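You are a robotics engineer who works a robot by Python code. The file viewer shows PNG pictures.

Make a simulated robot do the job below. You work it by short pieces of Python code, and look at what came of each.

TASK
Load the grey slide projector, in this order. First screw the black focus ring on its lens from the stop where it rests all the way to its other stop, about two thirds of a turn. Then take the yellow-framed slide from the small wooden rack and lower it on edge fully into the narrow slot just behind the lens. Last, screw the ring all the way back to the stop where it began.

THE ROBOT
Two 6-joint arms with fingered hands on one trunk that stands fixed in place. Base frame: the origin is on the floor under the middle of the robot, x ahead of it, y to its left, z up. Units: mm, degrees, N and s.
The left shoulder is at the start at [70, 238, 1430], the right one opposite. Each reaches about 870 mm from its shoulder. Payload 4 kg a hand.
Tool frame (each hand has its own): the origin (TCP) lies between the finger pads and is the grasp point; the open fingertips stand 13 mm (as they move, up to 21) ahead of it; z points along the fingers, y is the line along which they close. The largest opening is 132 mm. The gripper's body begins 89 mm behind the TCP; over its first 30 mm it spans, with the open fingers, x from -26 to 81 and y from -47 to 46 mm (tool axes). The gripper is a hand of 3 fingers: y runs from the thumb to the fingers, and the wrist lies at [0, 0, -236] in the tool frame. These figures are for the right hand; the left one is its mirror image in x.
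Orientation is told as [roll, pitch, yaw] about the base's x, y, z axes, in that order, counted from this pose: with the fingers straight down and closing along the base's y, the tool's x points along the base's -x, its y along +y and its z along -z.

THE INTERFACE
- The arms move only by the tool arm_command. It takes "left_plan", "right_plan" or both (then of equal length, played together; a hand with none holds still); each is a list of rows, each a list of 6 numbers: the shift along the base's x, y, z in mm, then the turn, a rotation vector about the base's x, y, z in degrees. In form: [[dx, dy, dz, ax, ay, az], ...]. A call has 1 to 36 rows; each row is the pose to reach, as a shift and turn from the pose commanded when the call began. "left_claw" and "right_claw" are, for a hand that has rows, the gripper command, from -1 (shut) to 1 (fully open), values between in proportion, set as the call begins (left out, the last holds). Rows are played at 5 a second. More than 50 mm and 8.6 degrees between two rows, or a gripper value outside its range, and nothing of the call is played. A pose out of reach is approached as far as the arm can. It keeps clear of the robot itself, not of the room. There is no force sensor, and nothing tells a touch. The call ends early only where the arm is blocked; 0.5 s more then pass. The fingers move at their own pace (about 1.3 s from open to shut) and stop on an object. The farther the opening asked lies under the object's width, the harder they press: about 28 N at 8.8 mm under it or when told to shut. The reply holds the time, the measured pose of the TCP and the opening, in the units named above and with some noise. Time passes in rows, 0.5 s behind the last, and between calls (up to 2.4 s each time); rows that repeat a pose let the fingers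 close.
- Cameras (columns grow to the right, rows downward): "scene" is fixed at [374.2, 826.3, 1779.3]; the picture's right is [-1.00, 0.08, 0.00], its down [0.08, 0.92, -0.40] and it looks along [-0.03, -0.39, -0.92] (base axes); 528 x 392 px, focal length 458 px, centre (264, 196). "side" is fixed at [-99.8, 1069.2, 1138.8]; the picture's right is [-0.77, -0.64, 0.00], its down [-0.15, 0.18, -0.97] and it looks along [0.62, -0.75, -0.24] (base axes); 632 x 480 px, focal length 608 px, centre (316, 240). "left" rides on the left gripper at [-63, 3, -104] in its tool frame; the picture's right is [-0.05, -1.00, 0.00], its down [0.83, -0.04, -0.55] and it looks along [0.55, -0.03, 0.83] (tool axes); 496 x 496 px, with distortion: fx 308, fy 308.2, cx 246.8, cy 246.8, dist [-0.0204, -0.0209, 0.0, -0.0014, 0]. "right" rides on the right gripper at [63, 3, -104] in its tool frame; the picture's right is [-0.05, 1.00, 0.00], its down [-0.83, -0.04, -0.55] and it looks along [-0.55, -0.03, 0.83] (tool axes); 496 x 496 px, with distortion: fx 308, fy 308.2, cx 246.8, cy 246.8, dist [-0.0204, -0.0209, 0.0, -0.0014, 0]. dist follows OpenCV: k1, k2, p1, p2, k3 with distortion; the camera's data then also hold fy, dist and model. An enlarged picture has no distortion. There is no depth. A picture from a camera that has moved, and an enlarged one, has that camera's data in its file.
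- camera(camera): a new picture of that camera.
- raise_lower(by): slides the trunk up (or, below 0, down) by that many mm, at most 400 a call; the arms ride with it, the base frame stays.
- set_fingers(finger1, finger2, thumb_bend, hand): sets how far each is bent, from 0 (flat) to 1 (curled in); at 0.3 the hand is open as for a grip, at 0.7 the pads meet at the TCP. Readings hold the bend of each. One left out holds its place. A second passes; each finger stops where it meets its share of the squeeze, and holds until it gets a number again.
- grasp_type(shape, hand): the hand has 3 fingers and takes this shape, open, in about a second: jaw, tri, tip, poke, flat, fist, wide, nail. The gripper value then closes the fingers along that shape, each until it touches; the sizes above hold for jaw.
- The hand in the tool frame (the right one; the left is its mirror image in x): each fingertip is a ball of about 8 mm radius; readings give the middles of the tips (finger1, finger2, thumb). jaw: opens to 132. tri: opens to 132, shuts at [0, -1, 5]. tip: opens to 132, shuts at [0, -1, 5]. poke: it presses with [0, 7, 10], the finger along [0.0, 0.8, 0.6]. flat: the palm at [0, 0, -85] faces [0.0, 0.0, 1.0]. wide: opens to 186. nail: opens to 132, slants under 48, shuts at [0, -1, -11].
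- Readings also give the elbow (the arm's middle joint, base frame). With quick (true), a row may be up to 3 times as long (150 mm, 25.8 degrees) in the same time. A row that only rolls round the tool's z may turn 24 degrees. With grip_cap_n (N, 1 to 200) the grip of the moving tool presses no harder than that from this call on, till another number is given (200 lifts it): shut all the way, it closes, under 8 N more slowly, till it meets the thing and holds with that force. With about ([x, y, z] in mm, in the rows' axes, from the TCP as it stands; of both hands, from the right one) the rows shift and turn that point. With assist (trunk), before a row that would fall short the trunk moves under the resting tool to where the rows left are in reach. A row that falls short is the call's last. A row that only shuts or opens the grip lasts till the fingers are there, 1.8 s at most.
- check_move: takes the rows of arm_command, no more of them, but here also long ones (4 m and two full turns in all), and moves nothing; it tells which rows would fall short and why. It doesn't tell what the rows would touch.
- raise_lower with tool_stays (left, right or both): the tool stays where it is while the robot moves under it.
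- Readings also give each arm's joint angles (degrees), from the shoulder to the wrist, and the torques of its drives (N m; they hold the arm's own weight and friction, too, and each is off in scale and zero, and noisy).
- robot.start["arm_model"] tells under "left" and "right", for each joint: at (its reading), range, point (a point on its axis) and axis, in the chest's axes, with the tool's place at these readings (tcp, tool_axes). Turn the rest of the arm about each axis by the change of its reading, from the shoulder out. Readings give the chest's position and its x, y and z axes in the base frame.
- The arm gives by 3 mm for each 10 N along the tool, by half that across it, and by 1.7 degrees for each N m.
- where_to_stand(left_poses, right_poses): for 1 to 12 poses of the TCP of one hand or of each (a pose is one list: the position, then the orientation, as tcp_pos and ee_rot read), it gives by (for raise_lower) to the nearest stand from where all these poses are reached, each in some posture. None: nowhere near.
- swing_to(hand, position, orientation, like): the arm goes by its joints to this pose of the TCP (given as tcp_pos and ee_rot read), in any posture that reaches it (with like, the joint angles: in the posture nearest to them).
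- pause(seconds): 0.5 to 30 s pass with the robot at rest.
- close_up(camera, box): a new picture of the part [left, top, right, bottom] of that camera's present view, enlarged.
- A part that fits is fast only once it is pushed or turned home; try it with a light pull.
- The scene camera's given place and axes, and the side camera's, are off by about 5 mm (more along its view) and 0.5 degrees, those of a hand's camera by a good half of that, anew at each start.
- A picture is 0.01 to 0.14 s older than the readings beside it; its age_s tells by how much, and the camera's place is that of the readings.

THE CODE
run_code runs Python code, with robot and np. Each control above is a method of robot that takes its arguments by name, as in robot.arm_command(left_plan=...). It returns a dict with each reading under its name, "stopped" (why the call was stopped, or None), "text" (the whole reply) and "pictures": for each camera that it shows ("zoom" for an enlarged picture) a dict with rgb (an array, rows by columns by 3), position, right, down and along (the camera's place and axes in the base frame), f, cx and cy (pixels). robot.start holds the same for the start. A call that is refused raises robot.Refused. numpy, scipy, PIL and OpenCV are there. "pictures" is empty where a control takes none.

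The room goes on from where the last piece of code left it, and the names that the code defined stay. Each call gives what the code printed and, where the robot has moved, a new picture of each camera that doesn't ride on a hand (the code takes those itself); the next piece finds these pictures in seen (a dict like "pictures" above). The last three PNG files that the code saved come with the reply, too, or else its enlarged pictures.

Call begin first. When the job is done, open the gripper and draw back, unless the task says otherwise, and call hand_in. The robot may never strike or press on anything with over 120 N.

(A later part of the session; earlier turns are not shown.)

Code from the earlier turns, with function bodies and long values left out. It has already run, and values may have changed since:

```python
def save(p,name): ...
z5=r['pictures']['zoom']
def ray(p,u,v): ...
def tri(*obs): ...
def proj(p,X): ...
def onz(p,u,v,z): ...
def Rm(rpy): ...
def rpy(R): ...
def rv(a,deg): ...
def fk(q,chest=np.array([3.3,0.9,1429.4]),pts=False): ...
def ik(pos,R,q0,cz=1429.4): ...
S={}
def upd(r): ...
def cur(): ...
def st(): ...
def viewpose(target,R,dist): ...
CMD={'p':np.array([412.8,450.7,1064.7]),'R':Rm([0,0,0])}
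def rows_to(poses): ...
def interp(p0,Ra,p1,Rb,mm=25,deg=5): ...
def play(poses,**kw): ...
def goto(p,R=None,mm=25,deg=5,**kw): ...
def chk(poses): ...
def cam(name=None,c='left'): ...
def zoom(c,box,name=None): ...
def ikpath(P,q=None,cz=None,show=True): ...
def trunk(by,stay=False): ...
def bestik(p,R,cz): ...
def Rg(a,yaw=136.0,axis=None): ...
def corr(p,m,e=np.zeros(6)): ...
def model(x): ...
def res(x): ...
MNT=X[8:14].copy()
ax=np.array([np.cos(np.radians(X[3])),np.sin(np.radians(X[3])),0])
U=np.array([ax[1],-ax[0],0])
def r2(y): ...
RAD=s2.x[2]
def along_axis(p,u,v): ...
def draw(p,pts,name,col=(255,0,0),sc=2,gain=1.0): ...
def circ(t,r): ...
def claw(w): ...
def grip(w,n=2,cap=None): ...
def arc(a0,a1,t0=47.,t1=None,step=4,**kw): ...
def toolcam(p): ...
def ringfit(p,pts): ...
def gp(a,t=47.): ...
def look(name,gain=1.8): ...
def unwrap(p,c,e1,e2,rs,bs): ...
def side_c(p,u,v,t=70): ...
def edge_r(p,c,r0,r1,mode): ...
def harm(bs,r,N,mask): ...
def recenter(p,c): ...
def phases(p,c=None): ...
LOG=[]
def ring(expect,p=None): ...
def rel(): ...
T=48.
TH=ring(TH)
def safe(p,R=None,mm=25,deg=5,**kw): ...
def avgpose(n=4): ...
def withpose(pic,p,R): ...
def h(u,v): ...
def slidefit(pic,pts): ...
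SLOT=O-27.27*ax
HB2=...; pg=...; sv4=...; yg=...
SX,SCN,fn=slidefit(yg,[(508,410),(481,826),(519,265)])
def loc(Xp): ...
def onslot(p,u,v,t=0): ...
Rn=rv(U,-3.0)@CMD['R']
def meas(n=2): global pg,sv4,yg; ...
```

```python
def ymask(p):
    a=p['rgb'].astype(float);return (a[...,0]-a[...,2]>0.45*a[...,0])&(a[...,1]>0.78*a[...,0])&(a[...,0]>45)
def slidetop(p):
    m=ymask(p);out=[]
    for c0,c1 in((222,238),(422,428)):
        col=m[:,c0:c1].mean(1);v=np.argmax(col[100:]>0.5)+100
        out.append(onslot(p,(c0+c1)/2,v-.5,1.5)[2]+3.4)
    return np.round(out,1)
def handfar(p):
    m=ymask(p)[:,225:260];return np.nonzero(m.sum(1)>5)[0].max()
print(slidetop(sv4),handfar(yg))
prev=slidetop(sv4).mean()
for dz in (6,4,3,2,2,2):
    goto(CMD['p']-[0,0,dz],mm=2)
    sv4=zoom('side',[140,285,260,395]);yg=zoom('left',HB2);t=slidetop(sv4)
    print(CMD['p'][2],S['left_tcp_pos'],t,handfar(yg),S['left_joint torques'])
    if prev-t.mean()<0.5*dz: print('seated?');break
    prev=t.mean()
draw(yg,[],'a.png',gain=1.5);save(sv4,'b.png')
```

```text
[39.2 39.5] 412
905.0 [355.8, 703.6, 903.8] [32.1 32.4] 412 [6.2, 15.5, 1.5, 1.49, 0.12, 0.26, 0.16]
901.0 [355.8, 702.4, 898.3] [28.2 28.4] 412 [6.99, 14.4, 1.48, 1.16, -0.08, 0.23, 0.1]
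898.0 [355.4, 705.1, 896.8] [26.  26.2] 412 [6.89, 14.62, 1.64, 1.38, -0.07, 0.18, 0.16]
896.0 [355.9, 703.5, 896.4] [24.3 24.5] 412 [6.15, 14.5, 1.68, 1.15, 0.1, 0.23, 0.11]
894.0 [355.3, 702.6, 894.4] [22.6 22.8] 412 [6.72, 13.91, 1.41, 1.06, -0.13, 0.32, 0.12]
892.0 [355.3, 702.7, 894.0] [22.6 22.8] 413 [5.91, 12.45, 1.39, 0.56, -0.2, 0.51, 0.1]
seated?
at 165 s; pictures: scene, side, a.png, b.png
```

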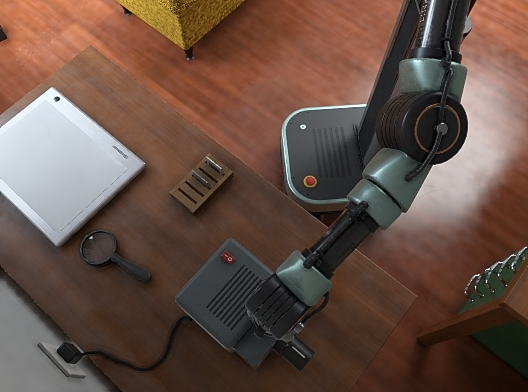

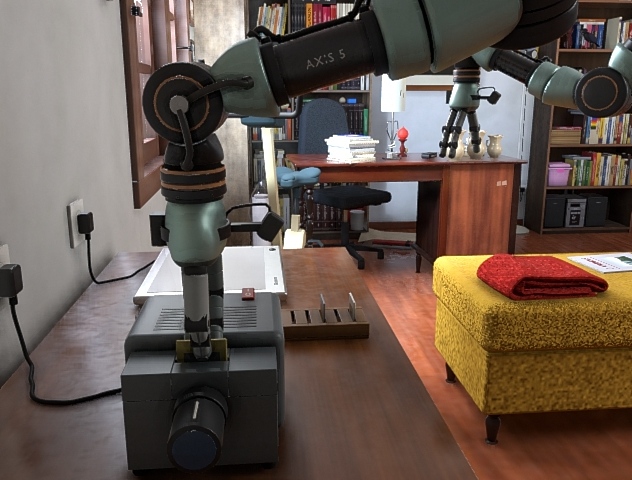

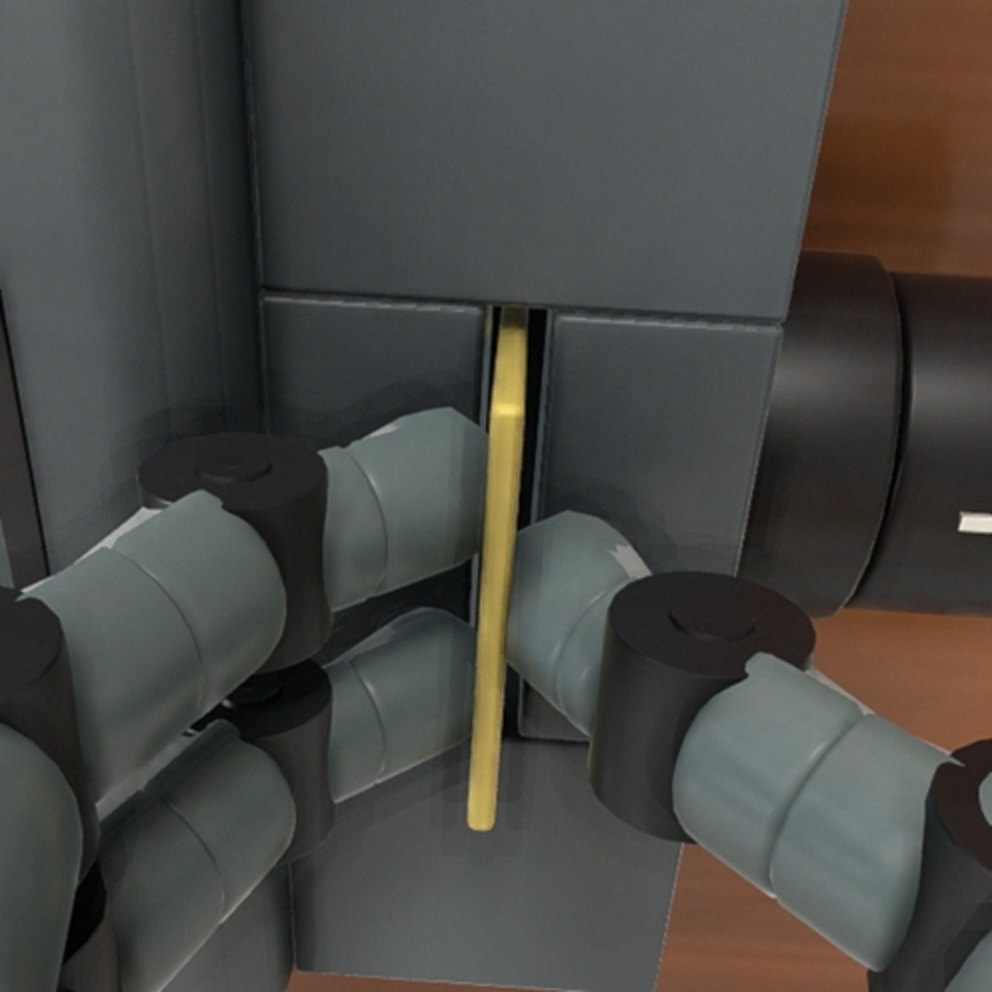

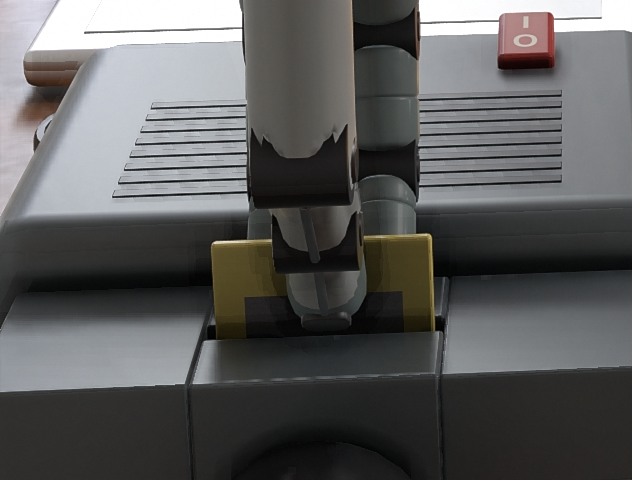

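```python
goto(CMD['p']+[0,0,1.5]);grip(16,5)
sv4=zoom('side',[140,285,260,395]);print(slidetop(sv4))
safe(CMD['p']+[0,0,30],mm=6);grip(60,3);safe(CMD['p']+[0,0,20],mm=10)
meas();print(slidetop(sv4))
print('seam depth',onslot(z5,100,134,27.3),onslot(z5,520,113,27.3),'front top edge',onslot(z5,100,18,27.3),onslot(z5,520,2,27.3))
TH=ring(TH);save(sv4,'b.png')
```

```text
w 15.0 [[-12.3, 14.9, 5.2], [12.2, 14.7, 4.7], [0.1, -17.4, 4.8]] [0.66, 0.66, 0.66]
[23.1 23.2]
w 59.7 [[-12.1, 38.3, 5.4], [12.3, 38.0, 4.9], [-0.3, -38.4, 3.2]] [0.52, 0.52, 0.52]
[354.25 705.15 942.4 ] [355.87 706.18 943.5 ] [   2.9   -0.2 -134.8] 59.8
[22.6 22.8]
seam depth [ 45.6  27.3 -31.4] [-47.7  27.3 -31. ] front top edge [43.8 27.3 -3.2] [-48.5  27.3  -3.7]
ring angle 240.1 (expected 240.1) misfit 0.3 amp 0.060 0.109  centre dU 0.00 dz 0.03
at 172 s; pictures: scene, side, a.png, b.png
```

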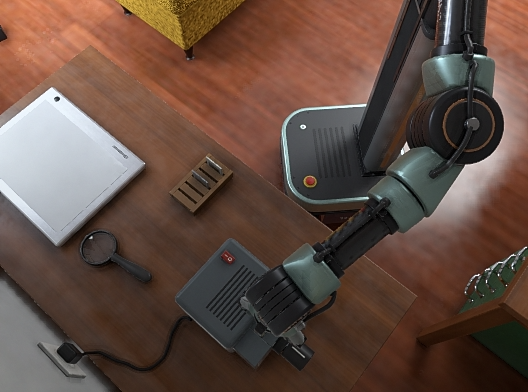

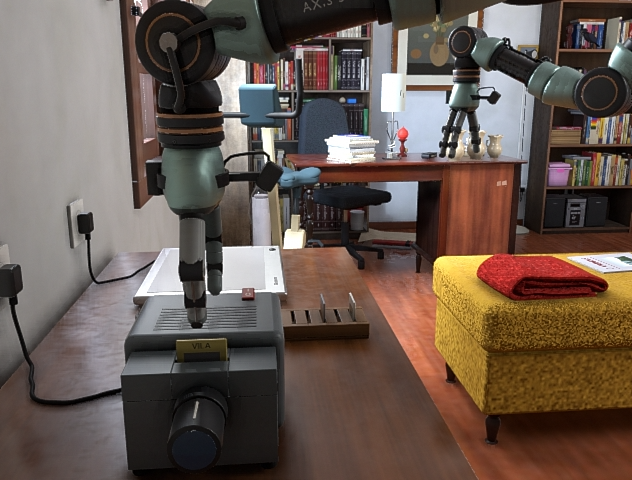

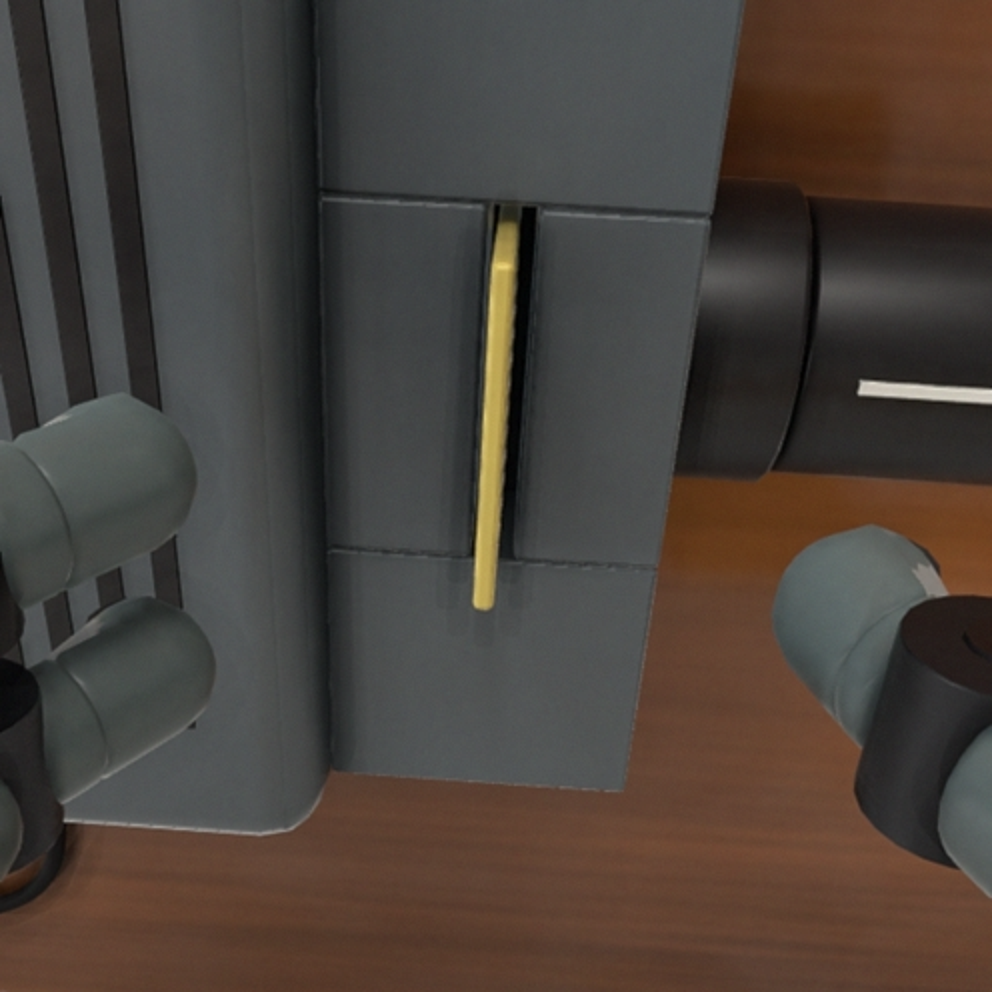

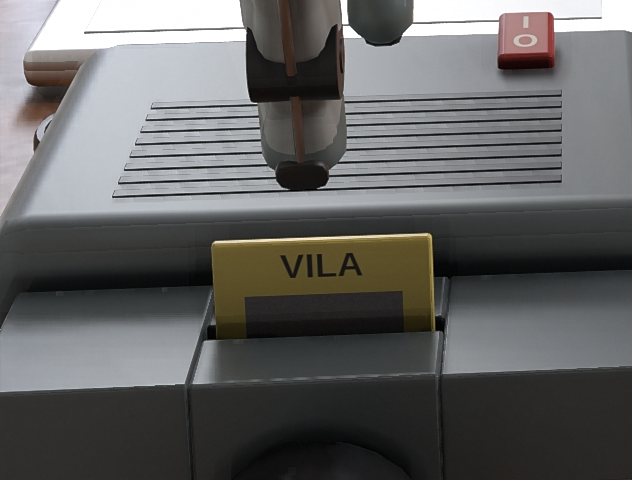

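```python
trunk(80);grip(100,3)
p,R=gp(-30,T)
ok=safe([335,745,985.],rv(ax,-10)@Rm([0,0,-160])) and safe([312,762,978.],rv(ax,-20)@Rm([0,0,-195])) and safe(p+[0,0,140],R)
st()
if ok:
    trunk(-95);g0=cam();draw(corr(g0,MNT),circ(22,RAD)+circ(70,RAD),'a.png',gain=1.5)
```

```text
t 173.4 pos [353.1, 703.9, 1022.4] rot [2.9, -0.1, -134.8] w 59.8 q [1.0, 63.8, 0.0, 54.5, 70.6, -75.5, -78.0] cz 1487.9 stop None
w 97.1 [[-12.1, 58.4, 4.7], [12.2, 58.0, 5.4], [-0.4, -59.0, 4.5]] [0.4, 0.4, 0.41]
t 180.7 pos [299.9, 756.8, 979.7] rot [-29.9, 0.0, 134.9] w 97.1 q [-49.0, 78.3, 0.0, 72.8, 60.2, -14.9, -126.6] cz 1488.3 stop None
t 182.4 pos [300.1, 754.5, 885.2] rot [-29.9, 0.0, 135.0] w 97.1 q [-48.7, 78.1, 0.0, 72.8, 60.2, -15.1, -126.9] cz 1393.9 stop None
at 182 s; pictures: scene, side, a.png
```

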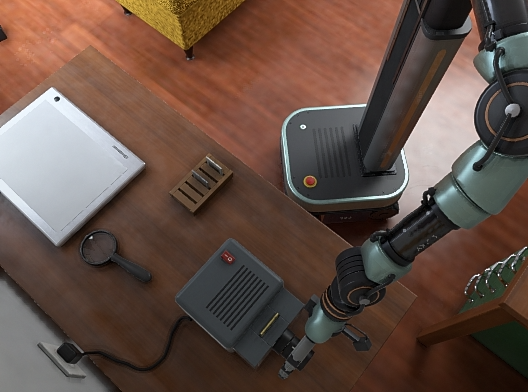

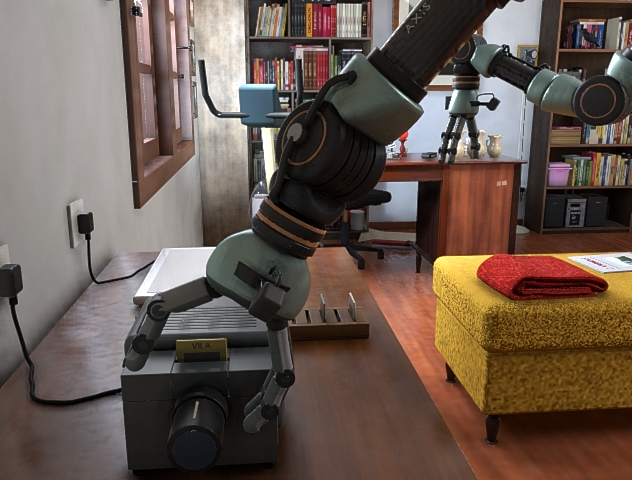

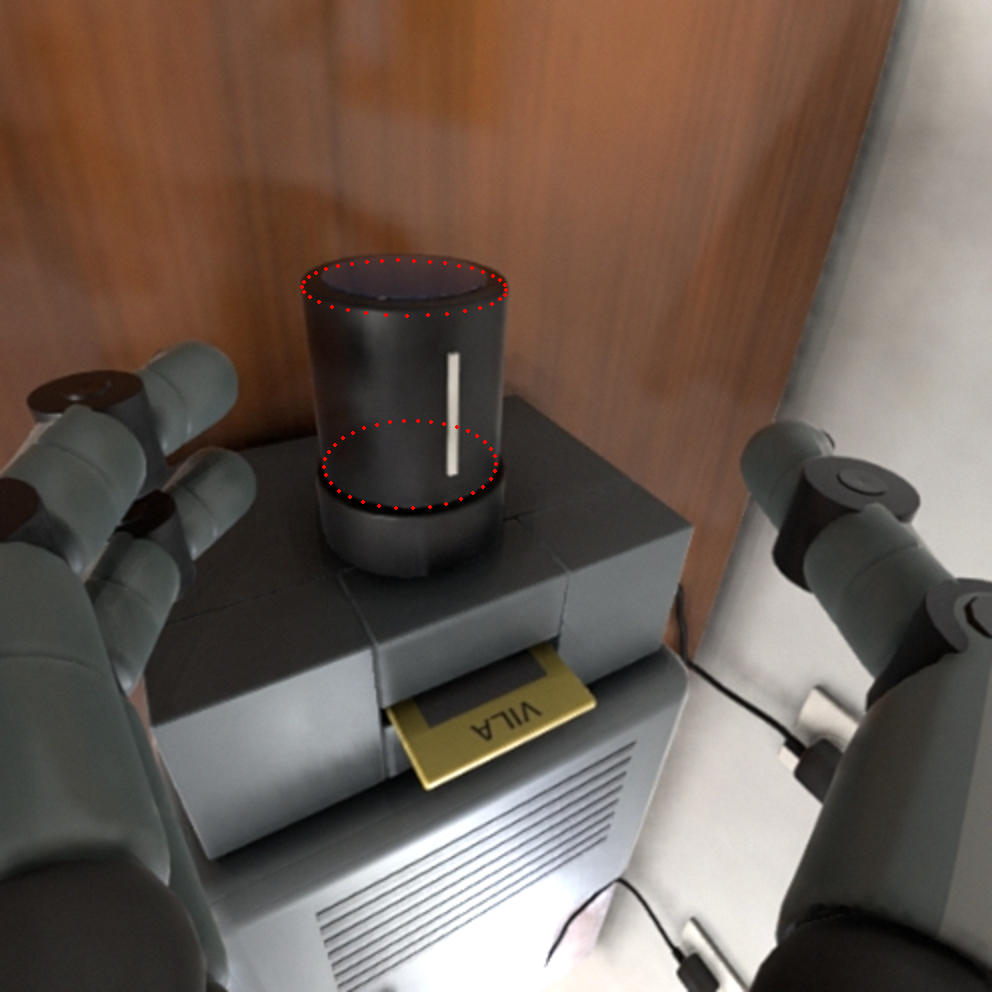

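```python
trunk(-45);goto(*gp(-30,T));grip(66,4)
arc(-30,-14,T,T);arc(-14,-15,T,T);look('a.png')
def back():
    global TH
    grip(0,7,cap=10);t0=ring(TH)
    arc(-15,-40,T,T,step=3);TH=ring(t0-24)
    if t0-TH<15: print('not following');return False
    arc(-40,-64,T,T,step=3);st();t1=TH;TH=ring(TH-24)
    rel();TH=ring(TH)
    return t1-TH>15
if back():
    arc(-64,-14,T,T,step=5);arc(-14,-15,T,T);back()
save(LOG[-1][1],'b.png')
```

```text
t 183.6 pos [299.4, 756.9, 840.7] rot [-29.9, 0.0, 135.0] w 97.1 q [-47.7, 77.2, 0.0, 72.3, 61.1, -15.6, -128.9] cz 1350.9 stop None
w 65.6 [[-11.5, 40.5, 4.5], [11.8, 41.1, 5.4], [0.1, -42.0, 3.6]] [0.5, 0.5, 0.5]
w 43.2 [[-12.3, 29.3, 5.4], [12.0, 29.2, 4.4], [0.8, -30.6, 3.5]] [0.57, 0.57, 0.57]
ring angle 240.0 (expected 240.1) misfit 0.2 amp 0.061 0.109  centre dU 0.01 dz 0.00
ring angle 216.3 (expected 216.0) misfit 0.3 amp 0.066 0.114  centre dU 0.00 dz -0.03
t 194.5 pos [296.6, 754.2, 837.4] rot [-63.7, 0.2, 134.8] w 43.1 q [-40.0, 54.2, 0.0, 71.2, -65.2, -28.1, -30.7] cz 1350.9 stop None
ring angle 193.1 (expected 192.3) misfit 0.4 amp 0.065 0.115  centre dU 0.04 dz -0.06
w 65.2 [[-11.9, 39.7, 4.6], [12.7, 40.1, 4.9], [0.7, -41.6, 4.1]] [0.5, 0.5, 0.5]
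ring angle 192.7 (expected 193.1) misfit 0.3 amp 0.061 0.106  centre dU 0.04 dz -0.06
w 42.6 [[-12.2, 29.8, 5.3], [11.7, 29.2, 5.1], [0.5, -30.9, 3.9]] [0.57, 0.57, 0.57]
ring angle 192.7 (expected 192.7) misfit 0.3 amp 0.060 0.120  centre dU 0.00 dz -0.01
ring angle 168.7 (expected 168.7) misfit 0.2 amp 0.063 0.119  centre dU -0.01 dz -0.03
t 206.2 pos [298.0, 754.2, 837.1] rot [-63.6, -0.1, 134.7] w 42.7 q [-40.0, 54.3, 0.0, 71.3, -64.7, -28.1, -31.2] cz 1350.1 stop None
ring angle 145.7 (expected 144.7) misfit 0.1 amp 0.060 0.126  centre dU 0.04 dz -0.06
w 65.6 [[-11.7, 40.4, 4.3], [12.9, 40.9, 5.5], [0.3, -41.9, 3.7]] [0.5, 0.5, 0.5]
ring angle 145.6 (expected 145.7) misfit 0.2 amp 0.059 0.126  centre dU 0.03 dz -0.06
at 208 s; pictures: scene, side, a.png, b.png
```

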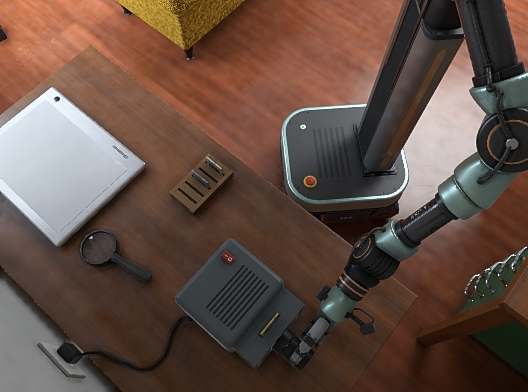

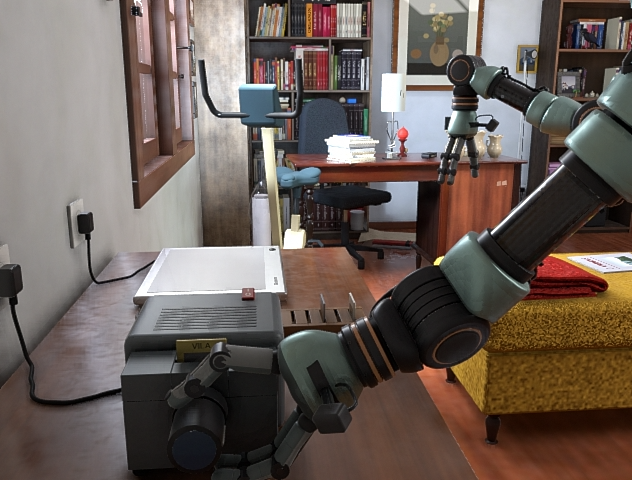

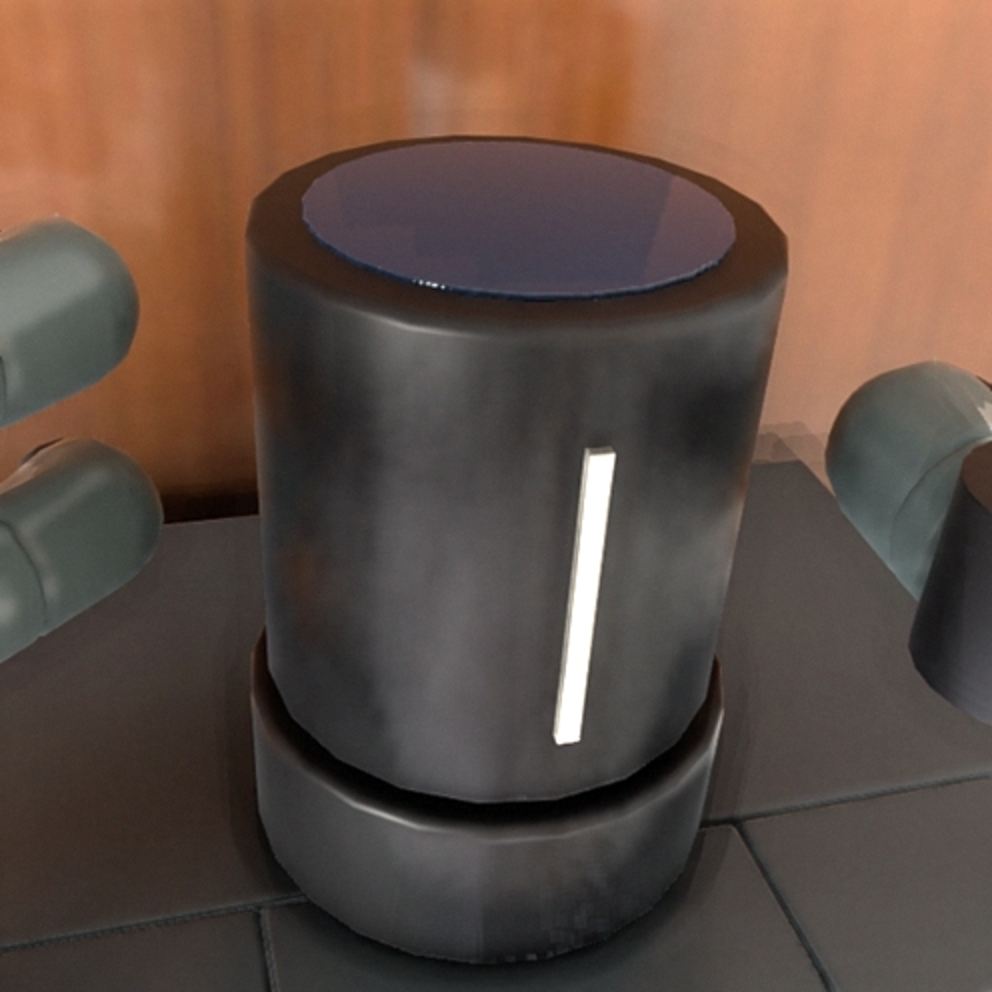

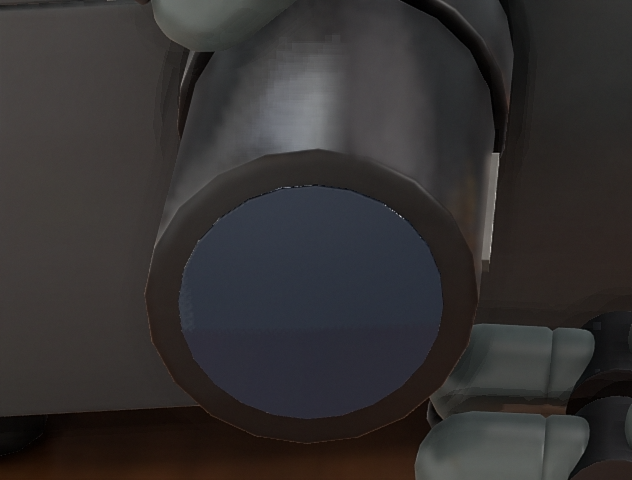

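```python
for k in range(3):
    arc(-64,-14,T,T,step=5);arc(-14,-15,T,T)
    if not back(): break
save(LOG[-1][1],'b.png')
```

```text
w 42.9 [[-12.1, 29.3, 5.1], [11.5, 29.8, 4.6], [0.0, -31.0, 4.0]] [0.57, 0.57, 0.56]
ring angle 145.4 (expected 145.6) misfit 0.2 amp 0.064 0.118  centre dU -0.01 dz 0.01
ring angle 121.0 (expected 121.4) misfit 0.2 amp 0.061 0.119  centre dU -0.02 dz -0.02
t 218.2 pos [297.3, 754.4, 838.0] rot [-64.0, 0.0, 134.8] w 43.4 q [-39.7, 53.9, 0.0, 71.0, -65.8, -28.3, -30.5] cz 1350.5 stop None
ring angle 96.7 (expected 97.0) misfit 0.0 amp 0.068 0.106  centre dU 0.02 dz -0.07
w 65.0 [[-11.3, 41.4, 6.1], [11.4, 40.8, 4.8], [0.3, -42.2, 4.4]] [0.5, 0.5, 0.5]
ring angle 96.5 (expected 96.7) misfit 0.1 amp 0.069 0.116  centre dU 0.02 dz -0.07
w 43.7 [[-11.7, 28.6, 5.3], [11.5, 29.5, 4.8], [0.2, -31.2, 4.2]] [0.57, 0.57, 0.56]
ring angle 96.8 (expected 96.5) misfit 0.2 amp 0.071 0.108  centre dU -0.03 dz -0.02
ring angle 72.8 (expected 72.8) misfit 0.4 amp 0.061 0.108  centre dU -0.02 dz -0.02
t 229.9 pos [296.0, 752.8, 836.7] rot [-64.0, 0.2, 135.0] w 43.4 q [-39.6, 53.9, 0.0, 70.9, -65.8, -28.2, -30.2] cz 1349.8 stop None
ring angle 49.0 (expected 48.8) misfit 0.6 amp 0.066 0.118  centre dU 0.02 dz -0.06
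w 65.1 [[-12.5, 41.0, 6.3], [11.8, 41.5, 4.5], [0.2, -41.7, 4.0]] [0.5, 0.5, 0.5]
ring angle 48.6 (expected 49.0) misfit 0.3 amp 0.066 0.104  centre dU 0.02 dz -0.06
w 44.2 [[-13.1, 29.1, 4.8], [12.3, 29.1, 4.7], [0.7, -31.1, 3.9]] [0.57, 0.57, 0.56]
ring angle 48.9 (expected 48.6) misfit 0.4 amp 0.067 0.124  centre dU -0.02 dz 0.00
ring angle 24.9 (expected 24.9) misfit 0.3 amp 0.065 0.118  centre dU -0.03 dz -0.04
t 241.7 pos [297.0, 754.3, 836.9] rot [-64.2, -0.1, 134.8] w 44.2 q [-39.5, 53.7, 0.0, 70.8, -66.3, -28.4, -30.3] cz 1350.6 stop None
ring angle 2.1 (expected 0.9) misfit 0.0 amp 0.068 0.126  centre dU 0.02 dz -0.06
w 65.3 [[-11.5, 40.9, 4.9], [11.7, 40.3, 4.6], [-0.2, -41.3, 4.0]] [0.5, 0.5, 0.5]
ring angle 1.7 (expected 2.1) misfit 0.2 amp 0.065 0.128  centre dU 0.01 dz -0.06
at 243 s; pictures: scene, side, b.png
```

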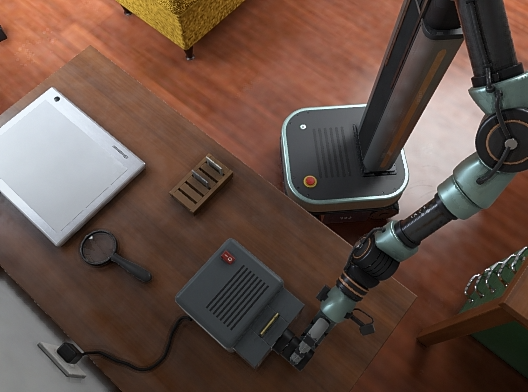

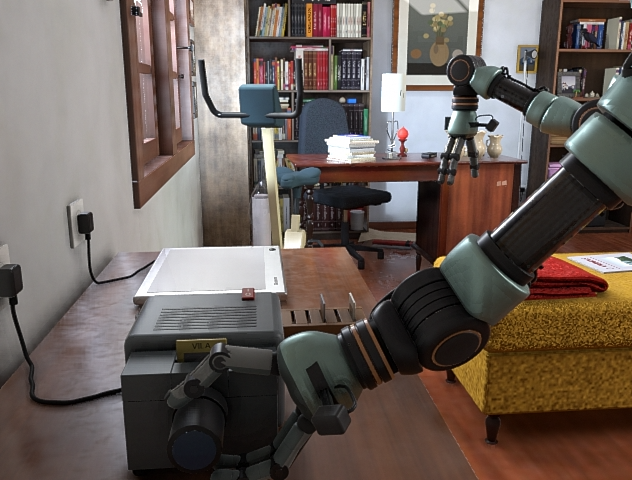

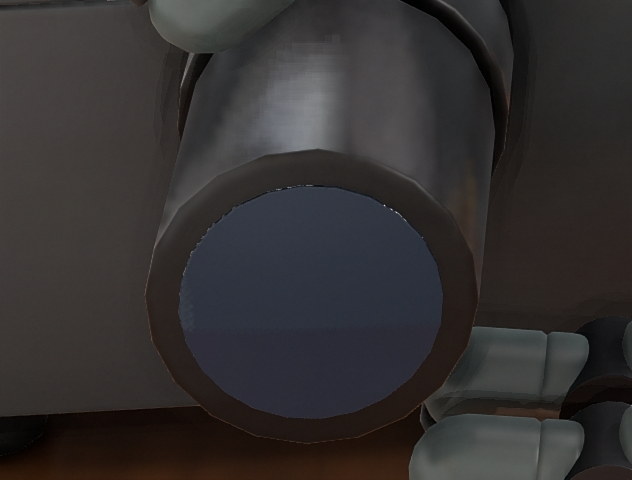

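```python
arc(-64,-24,T,T,step=5);arc(-24,-26,T,T);grip(0,7,cap=8)
A=-26;TH=ring(TH);n=0
while A>-48:
    arc(A,A-3,T,T,step=1.5);A-=3
    t=ring(TH-1);print(A,S['left_ee_rot'])
    d=TH-t;TH=t
    if d<0.8: n+=1
    if n>=2: print('stalled');break
rel();TH=ring(TH)
save(LOG[-1][1],'b.png')
```

```text
w 42.9 [[-12.1, 29.4, 6.2], [12.1, 29.0, 4.9], [0.3, -30.4, 3.8]] [0.57, 0.57, 0.57]
ring angle 1.6 (expected 1.7) misfit 0.1 amp 0.065 0.118  centre dU -0.02 dz 0.01
ring angle 0.1 (expected 0.6) misfit 0.2 amp 0.061 0.116  centre dU -0.02 dz 0.01
-29 [-28.9, -0.1, 135.1]
ring angle 0.2 (expected -0.9) misfit 0.1 amp 0.059 0.118  centre dU -0.02 dz 0.01
-32 [-31.9, 0.0, 135.3]
ring angle 0.1 (expected -0.8) misfit 0.2 amp 0.062 0.115  centre dU -0.02 dz 0.01
-35 [-34.7, 0.0, 135.2]
stalled
w 65.6 [[-12.0, 41.1, 5.5], [12.6, 41.2, 4.8], [-0.2, -42.4, 5.0]] [0.5, 0.5, 0.51]
ring angle 0.2 (expected 0.1) misfit 0.3 amp 0.060 0.122  centre dU -0.02 dz 0.01
at 253 s; pictures: scene, side, b.png
```

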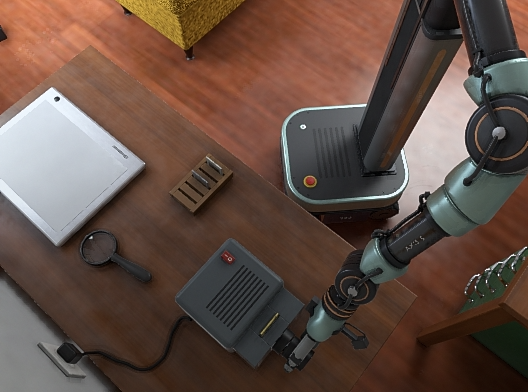

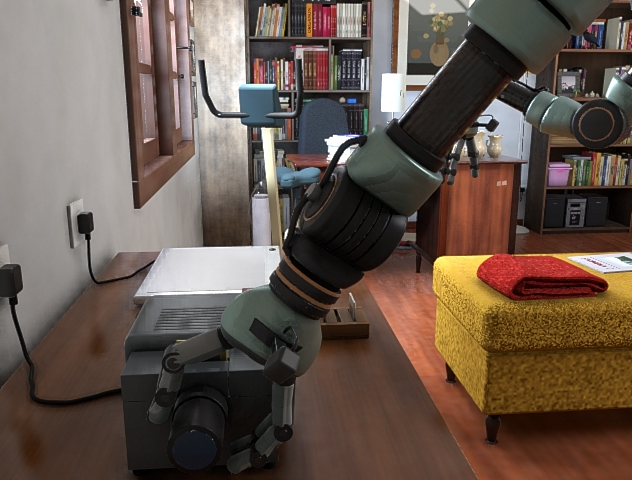

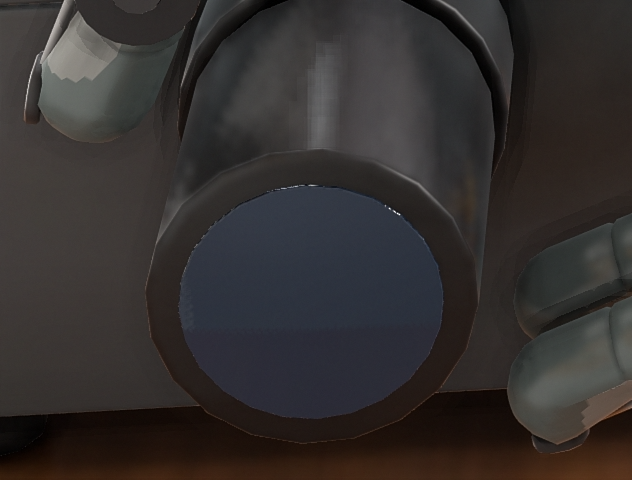

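```python
arc(A,-30,T,T);grip(100,4);trunk(140);grip(132,3)
for w in [(np.array([312,762,985.]),rv(ax,-20)@Rm([0,0,-195])),(np.array([335,745,990.]),rv(ax,-10)@Rm([0,0,-160])),(np.array([370,660,1000.]),Rm([0,0,-100])),(np.array([430,480,1040.]),Rm([0,0,-50]))]:
    if not safe(*w):break
st()
TH=ring(TH)
sv4=zoom('side',[140,285,260,395]);print('slide top over slot',slidetop(sv4))
zoom('side',[110,280,380,480],'a.png');zoom('scene',[160,220,330,390],'b.png');zoom('scene',[160,145,240,220],'c.png');
```

```text
w 98.3 [[-11.7, 57.9, 4.4], [11.7, 57.9, 4.8], [-0.2, -59.7, 4.3]] [0.4, 0.4, 0.41]
t 257.5 pos [300.4, 756.3, 979.5] rot [-30.0, -0.1, 135.3] w 98.3 q [-48.1, 77.8, 0.0, 72.7, 60.1, -15.5, -127.0] cz 1488.5 stop None
w 131.8 [[-12.9, 73.7, 6.3], [12.2, 75.2, 4.6], [-0.1, -74.8, 5.3]] [0.3, 0.29, 0.3]
t 268.7 pos [427.7, 478.0, 1041.7] rot [0.0, 0.0, -50.2] w 131.8 q [2.2, 47.1, 0.0, 94.1, 47.3, -95.0, 42.9] cz 1488.3 stop None
ring angle 0.1 (expected 0.2) misfit 0.3 amp 0.065 0.109  centre dU -0.04 dz 0.04
slide top over slot [22.6 22.8]
at 269 s; pictures: scene, side, a.png, b.png, c.png
```

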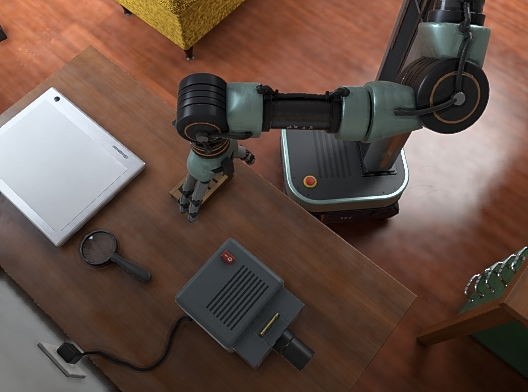

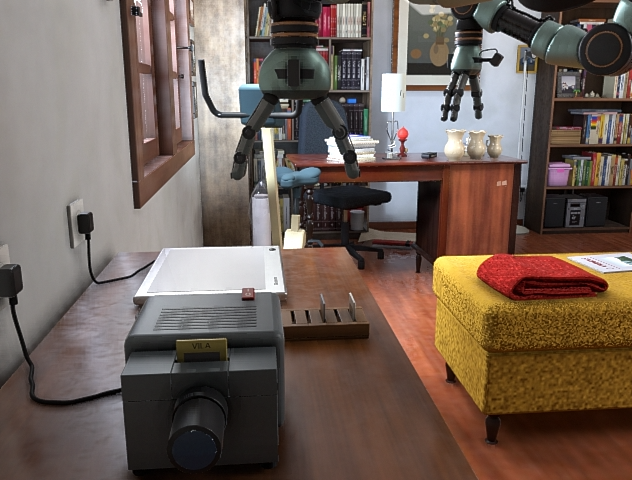

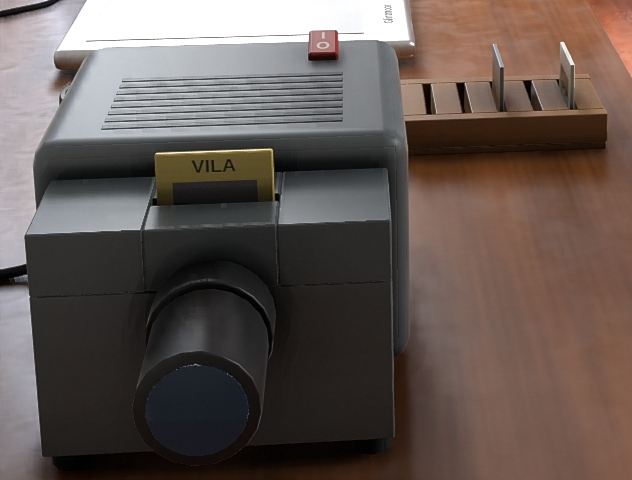

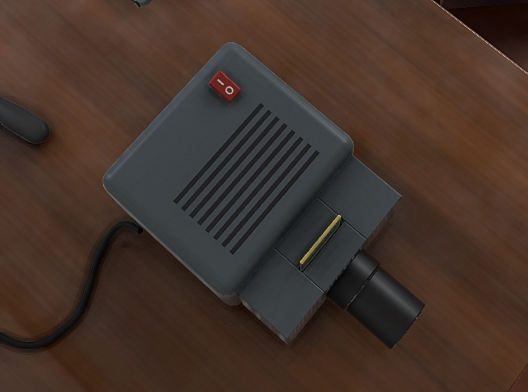

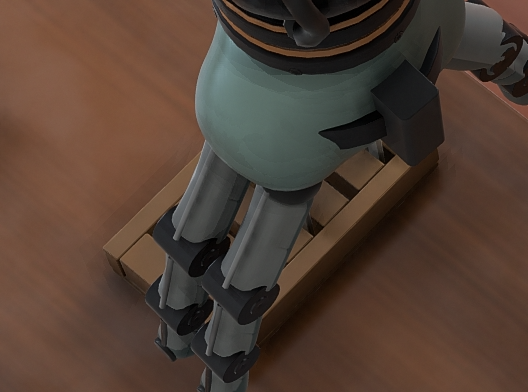

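Request:
hand_in()

```text
Handed in.
```

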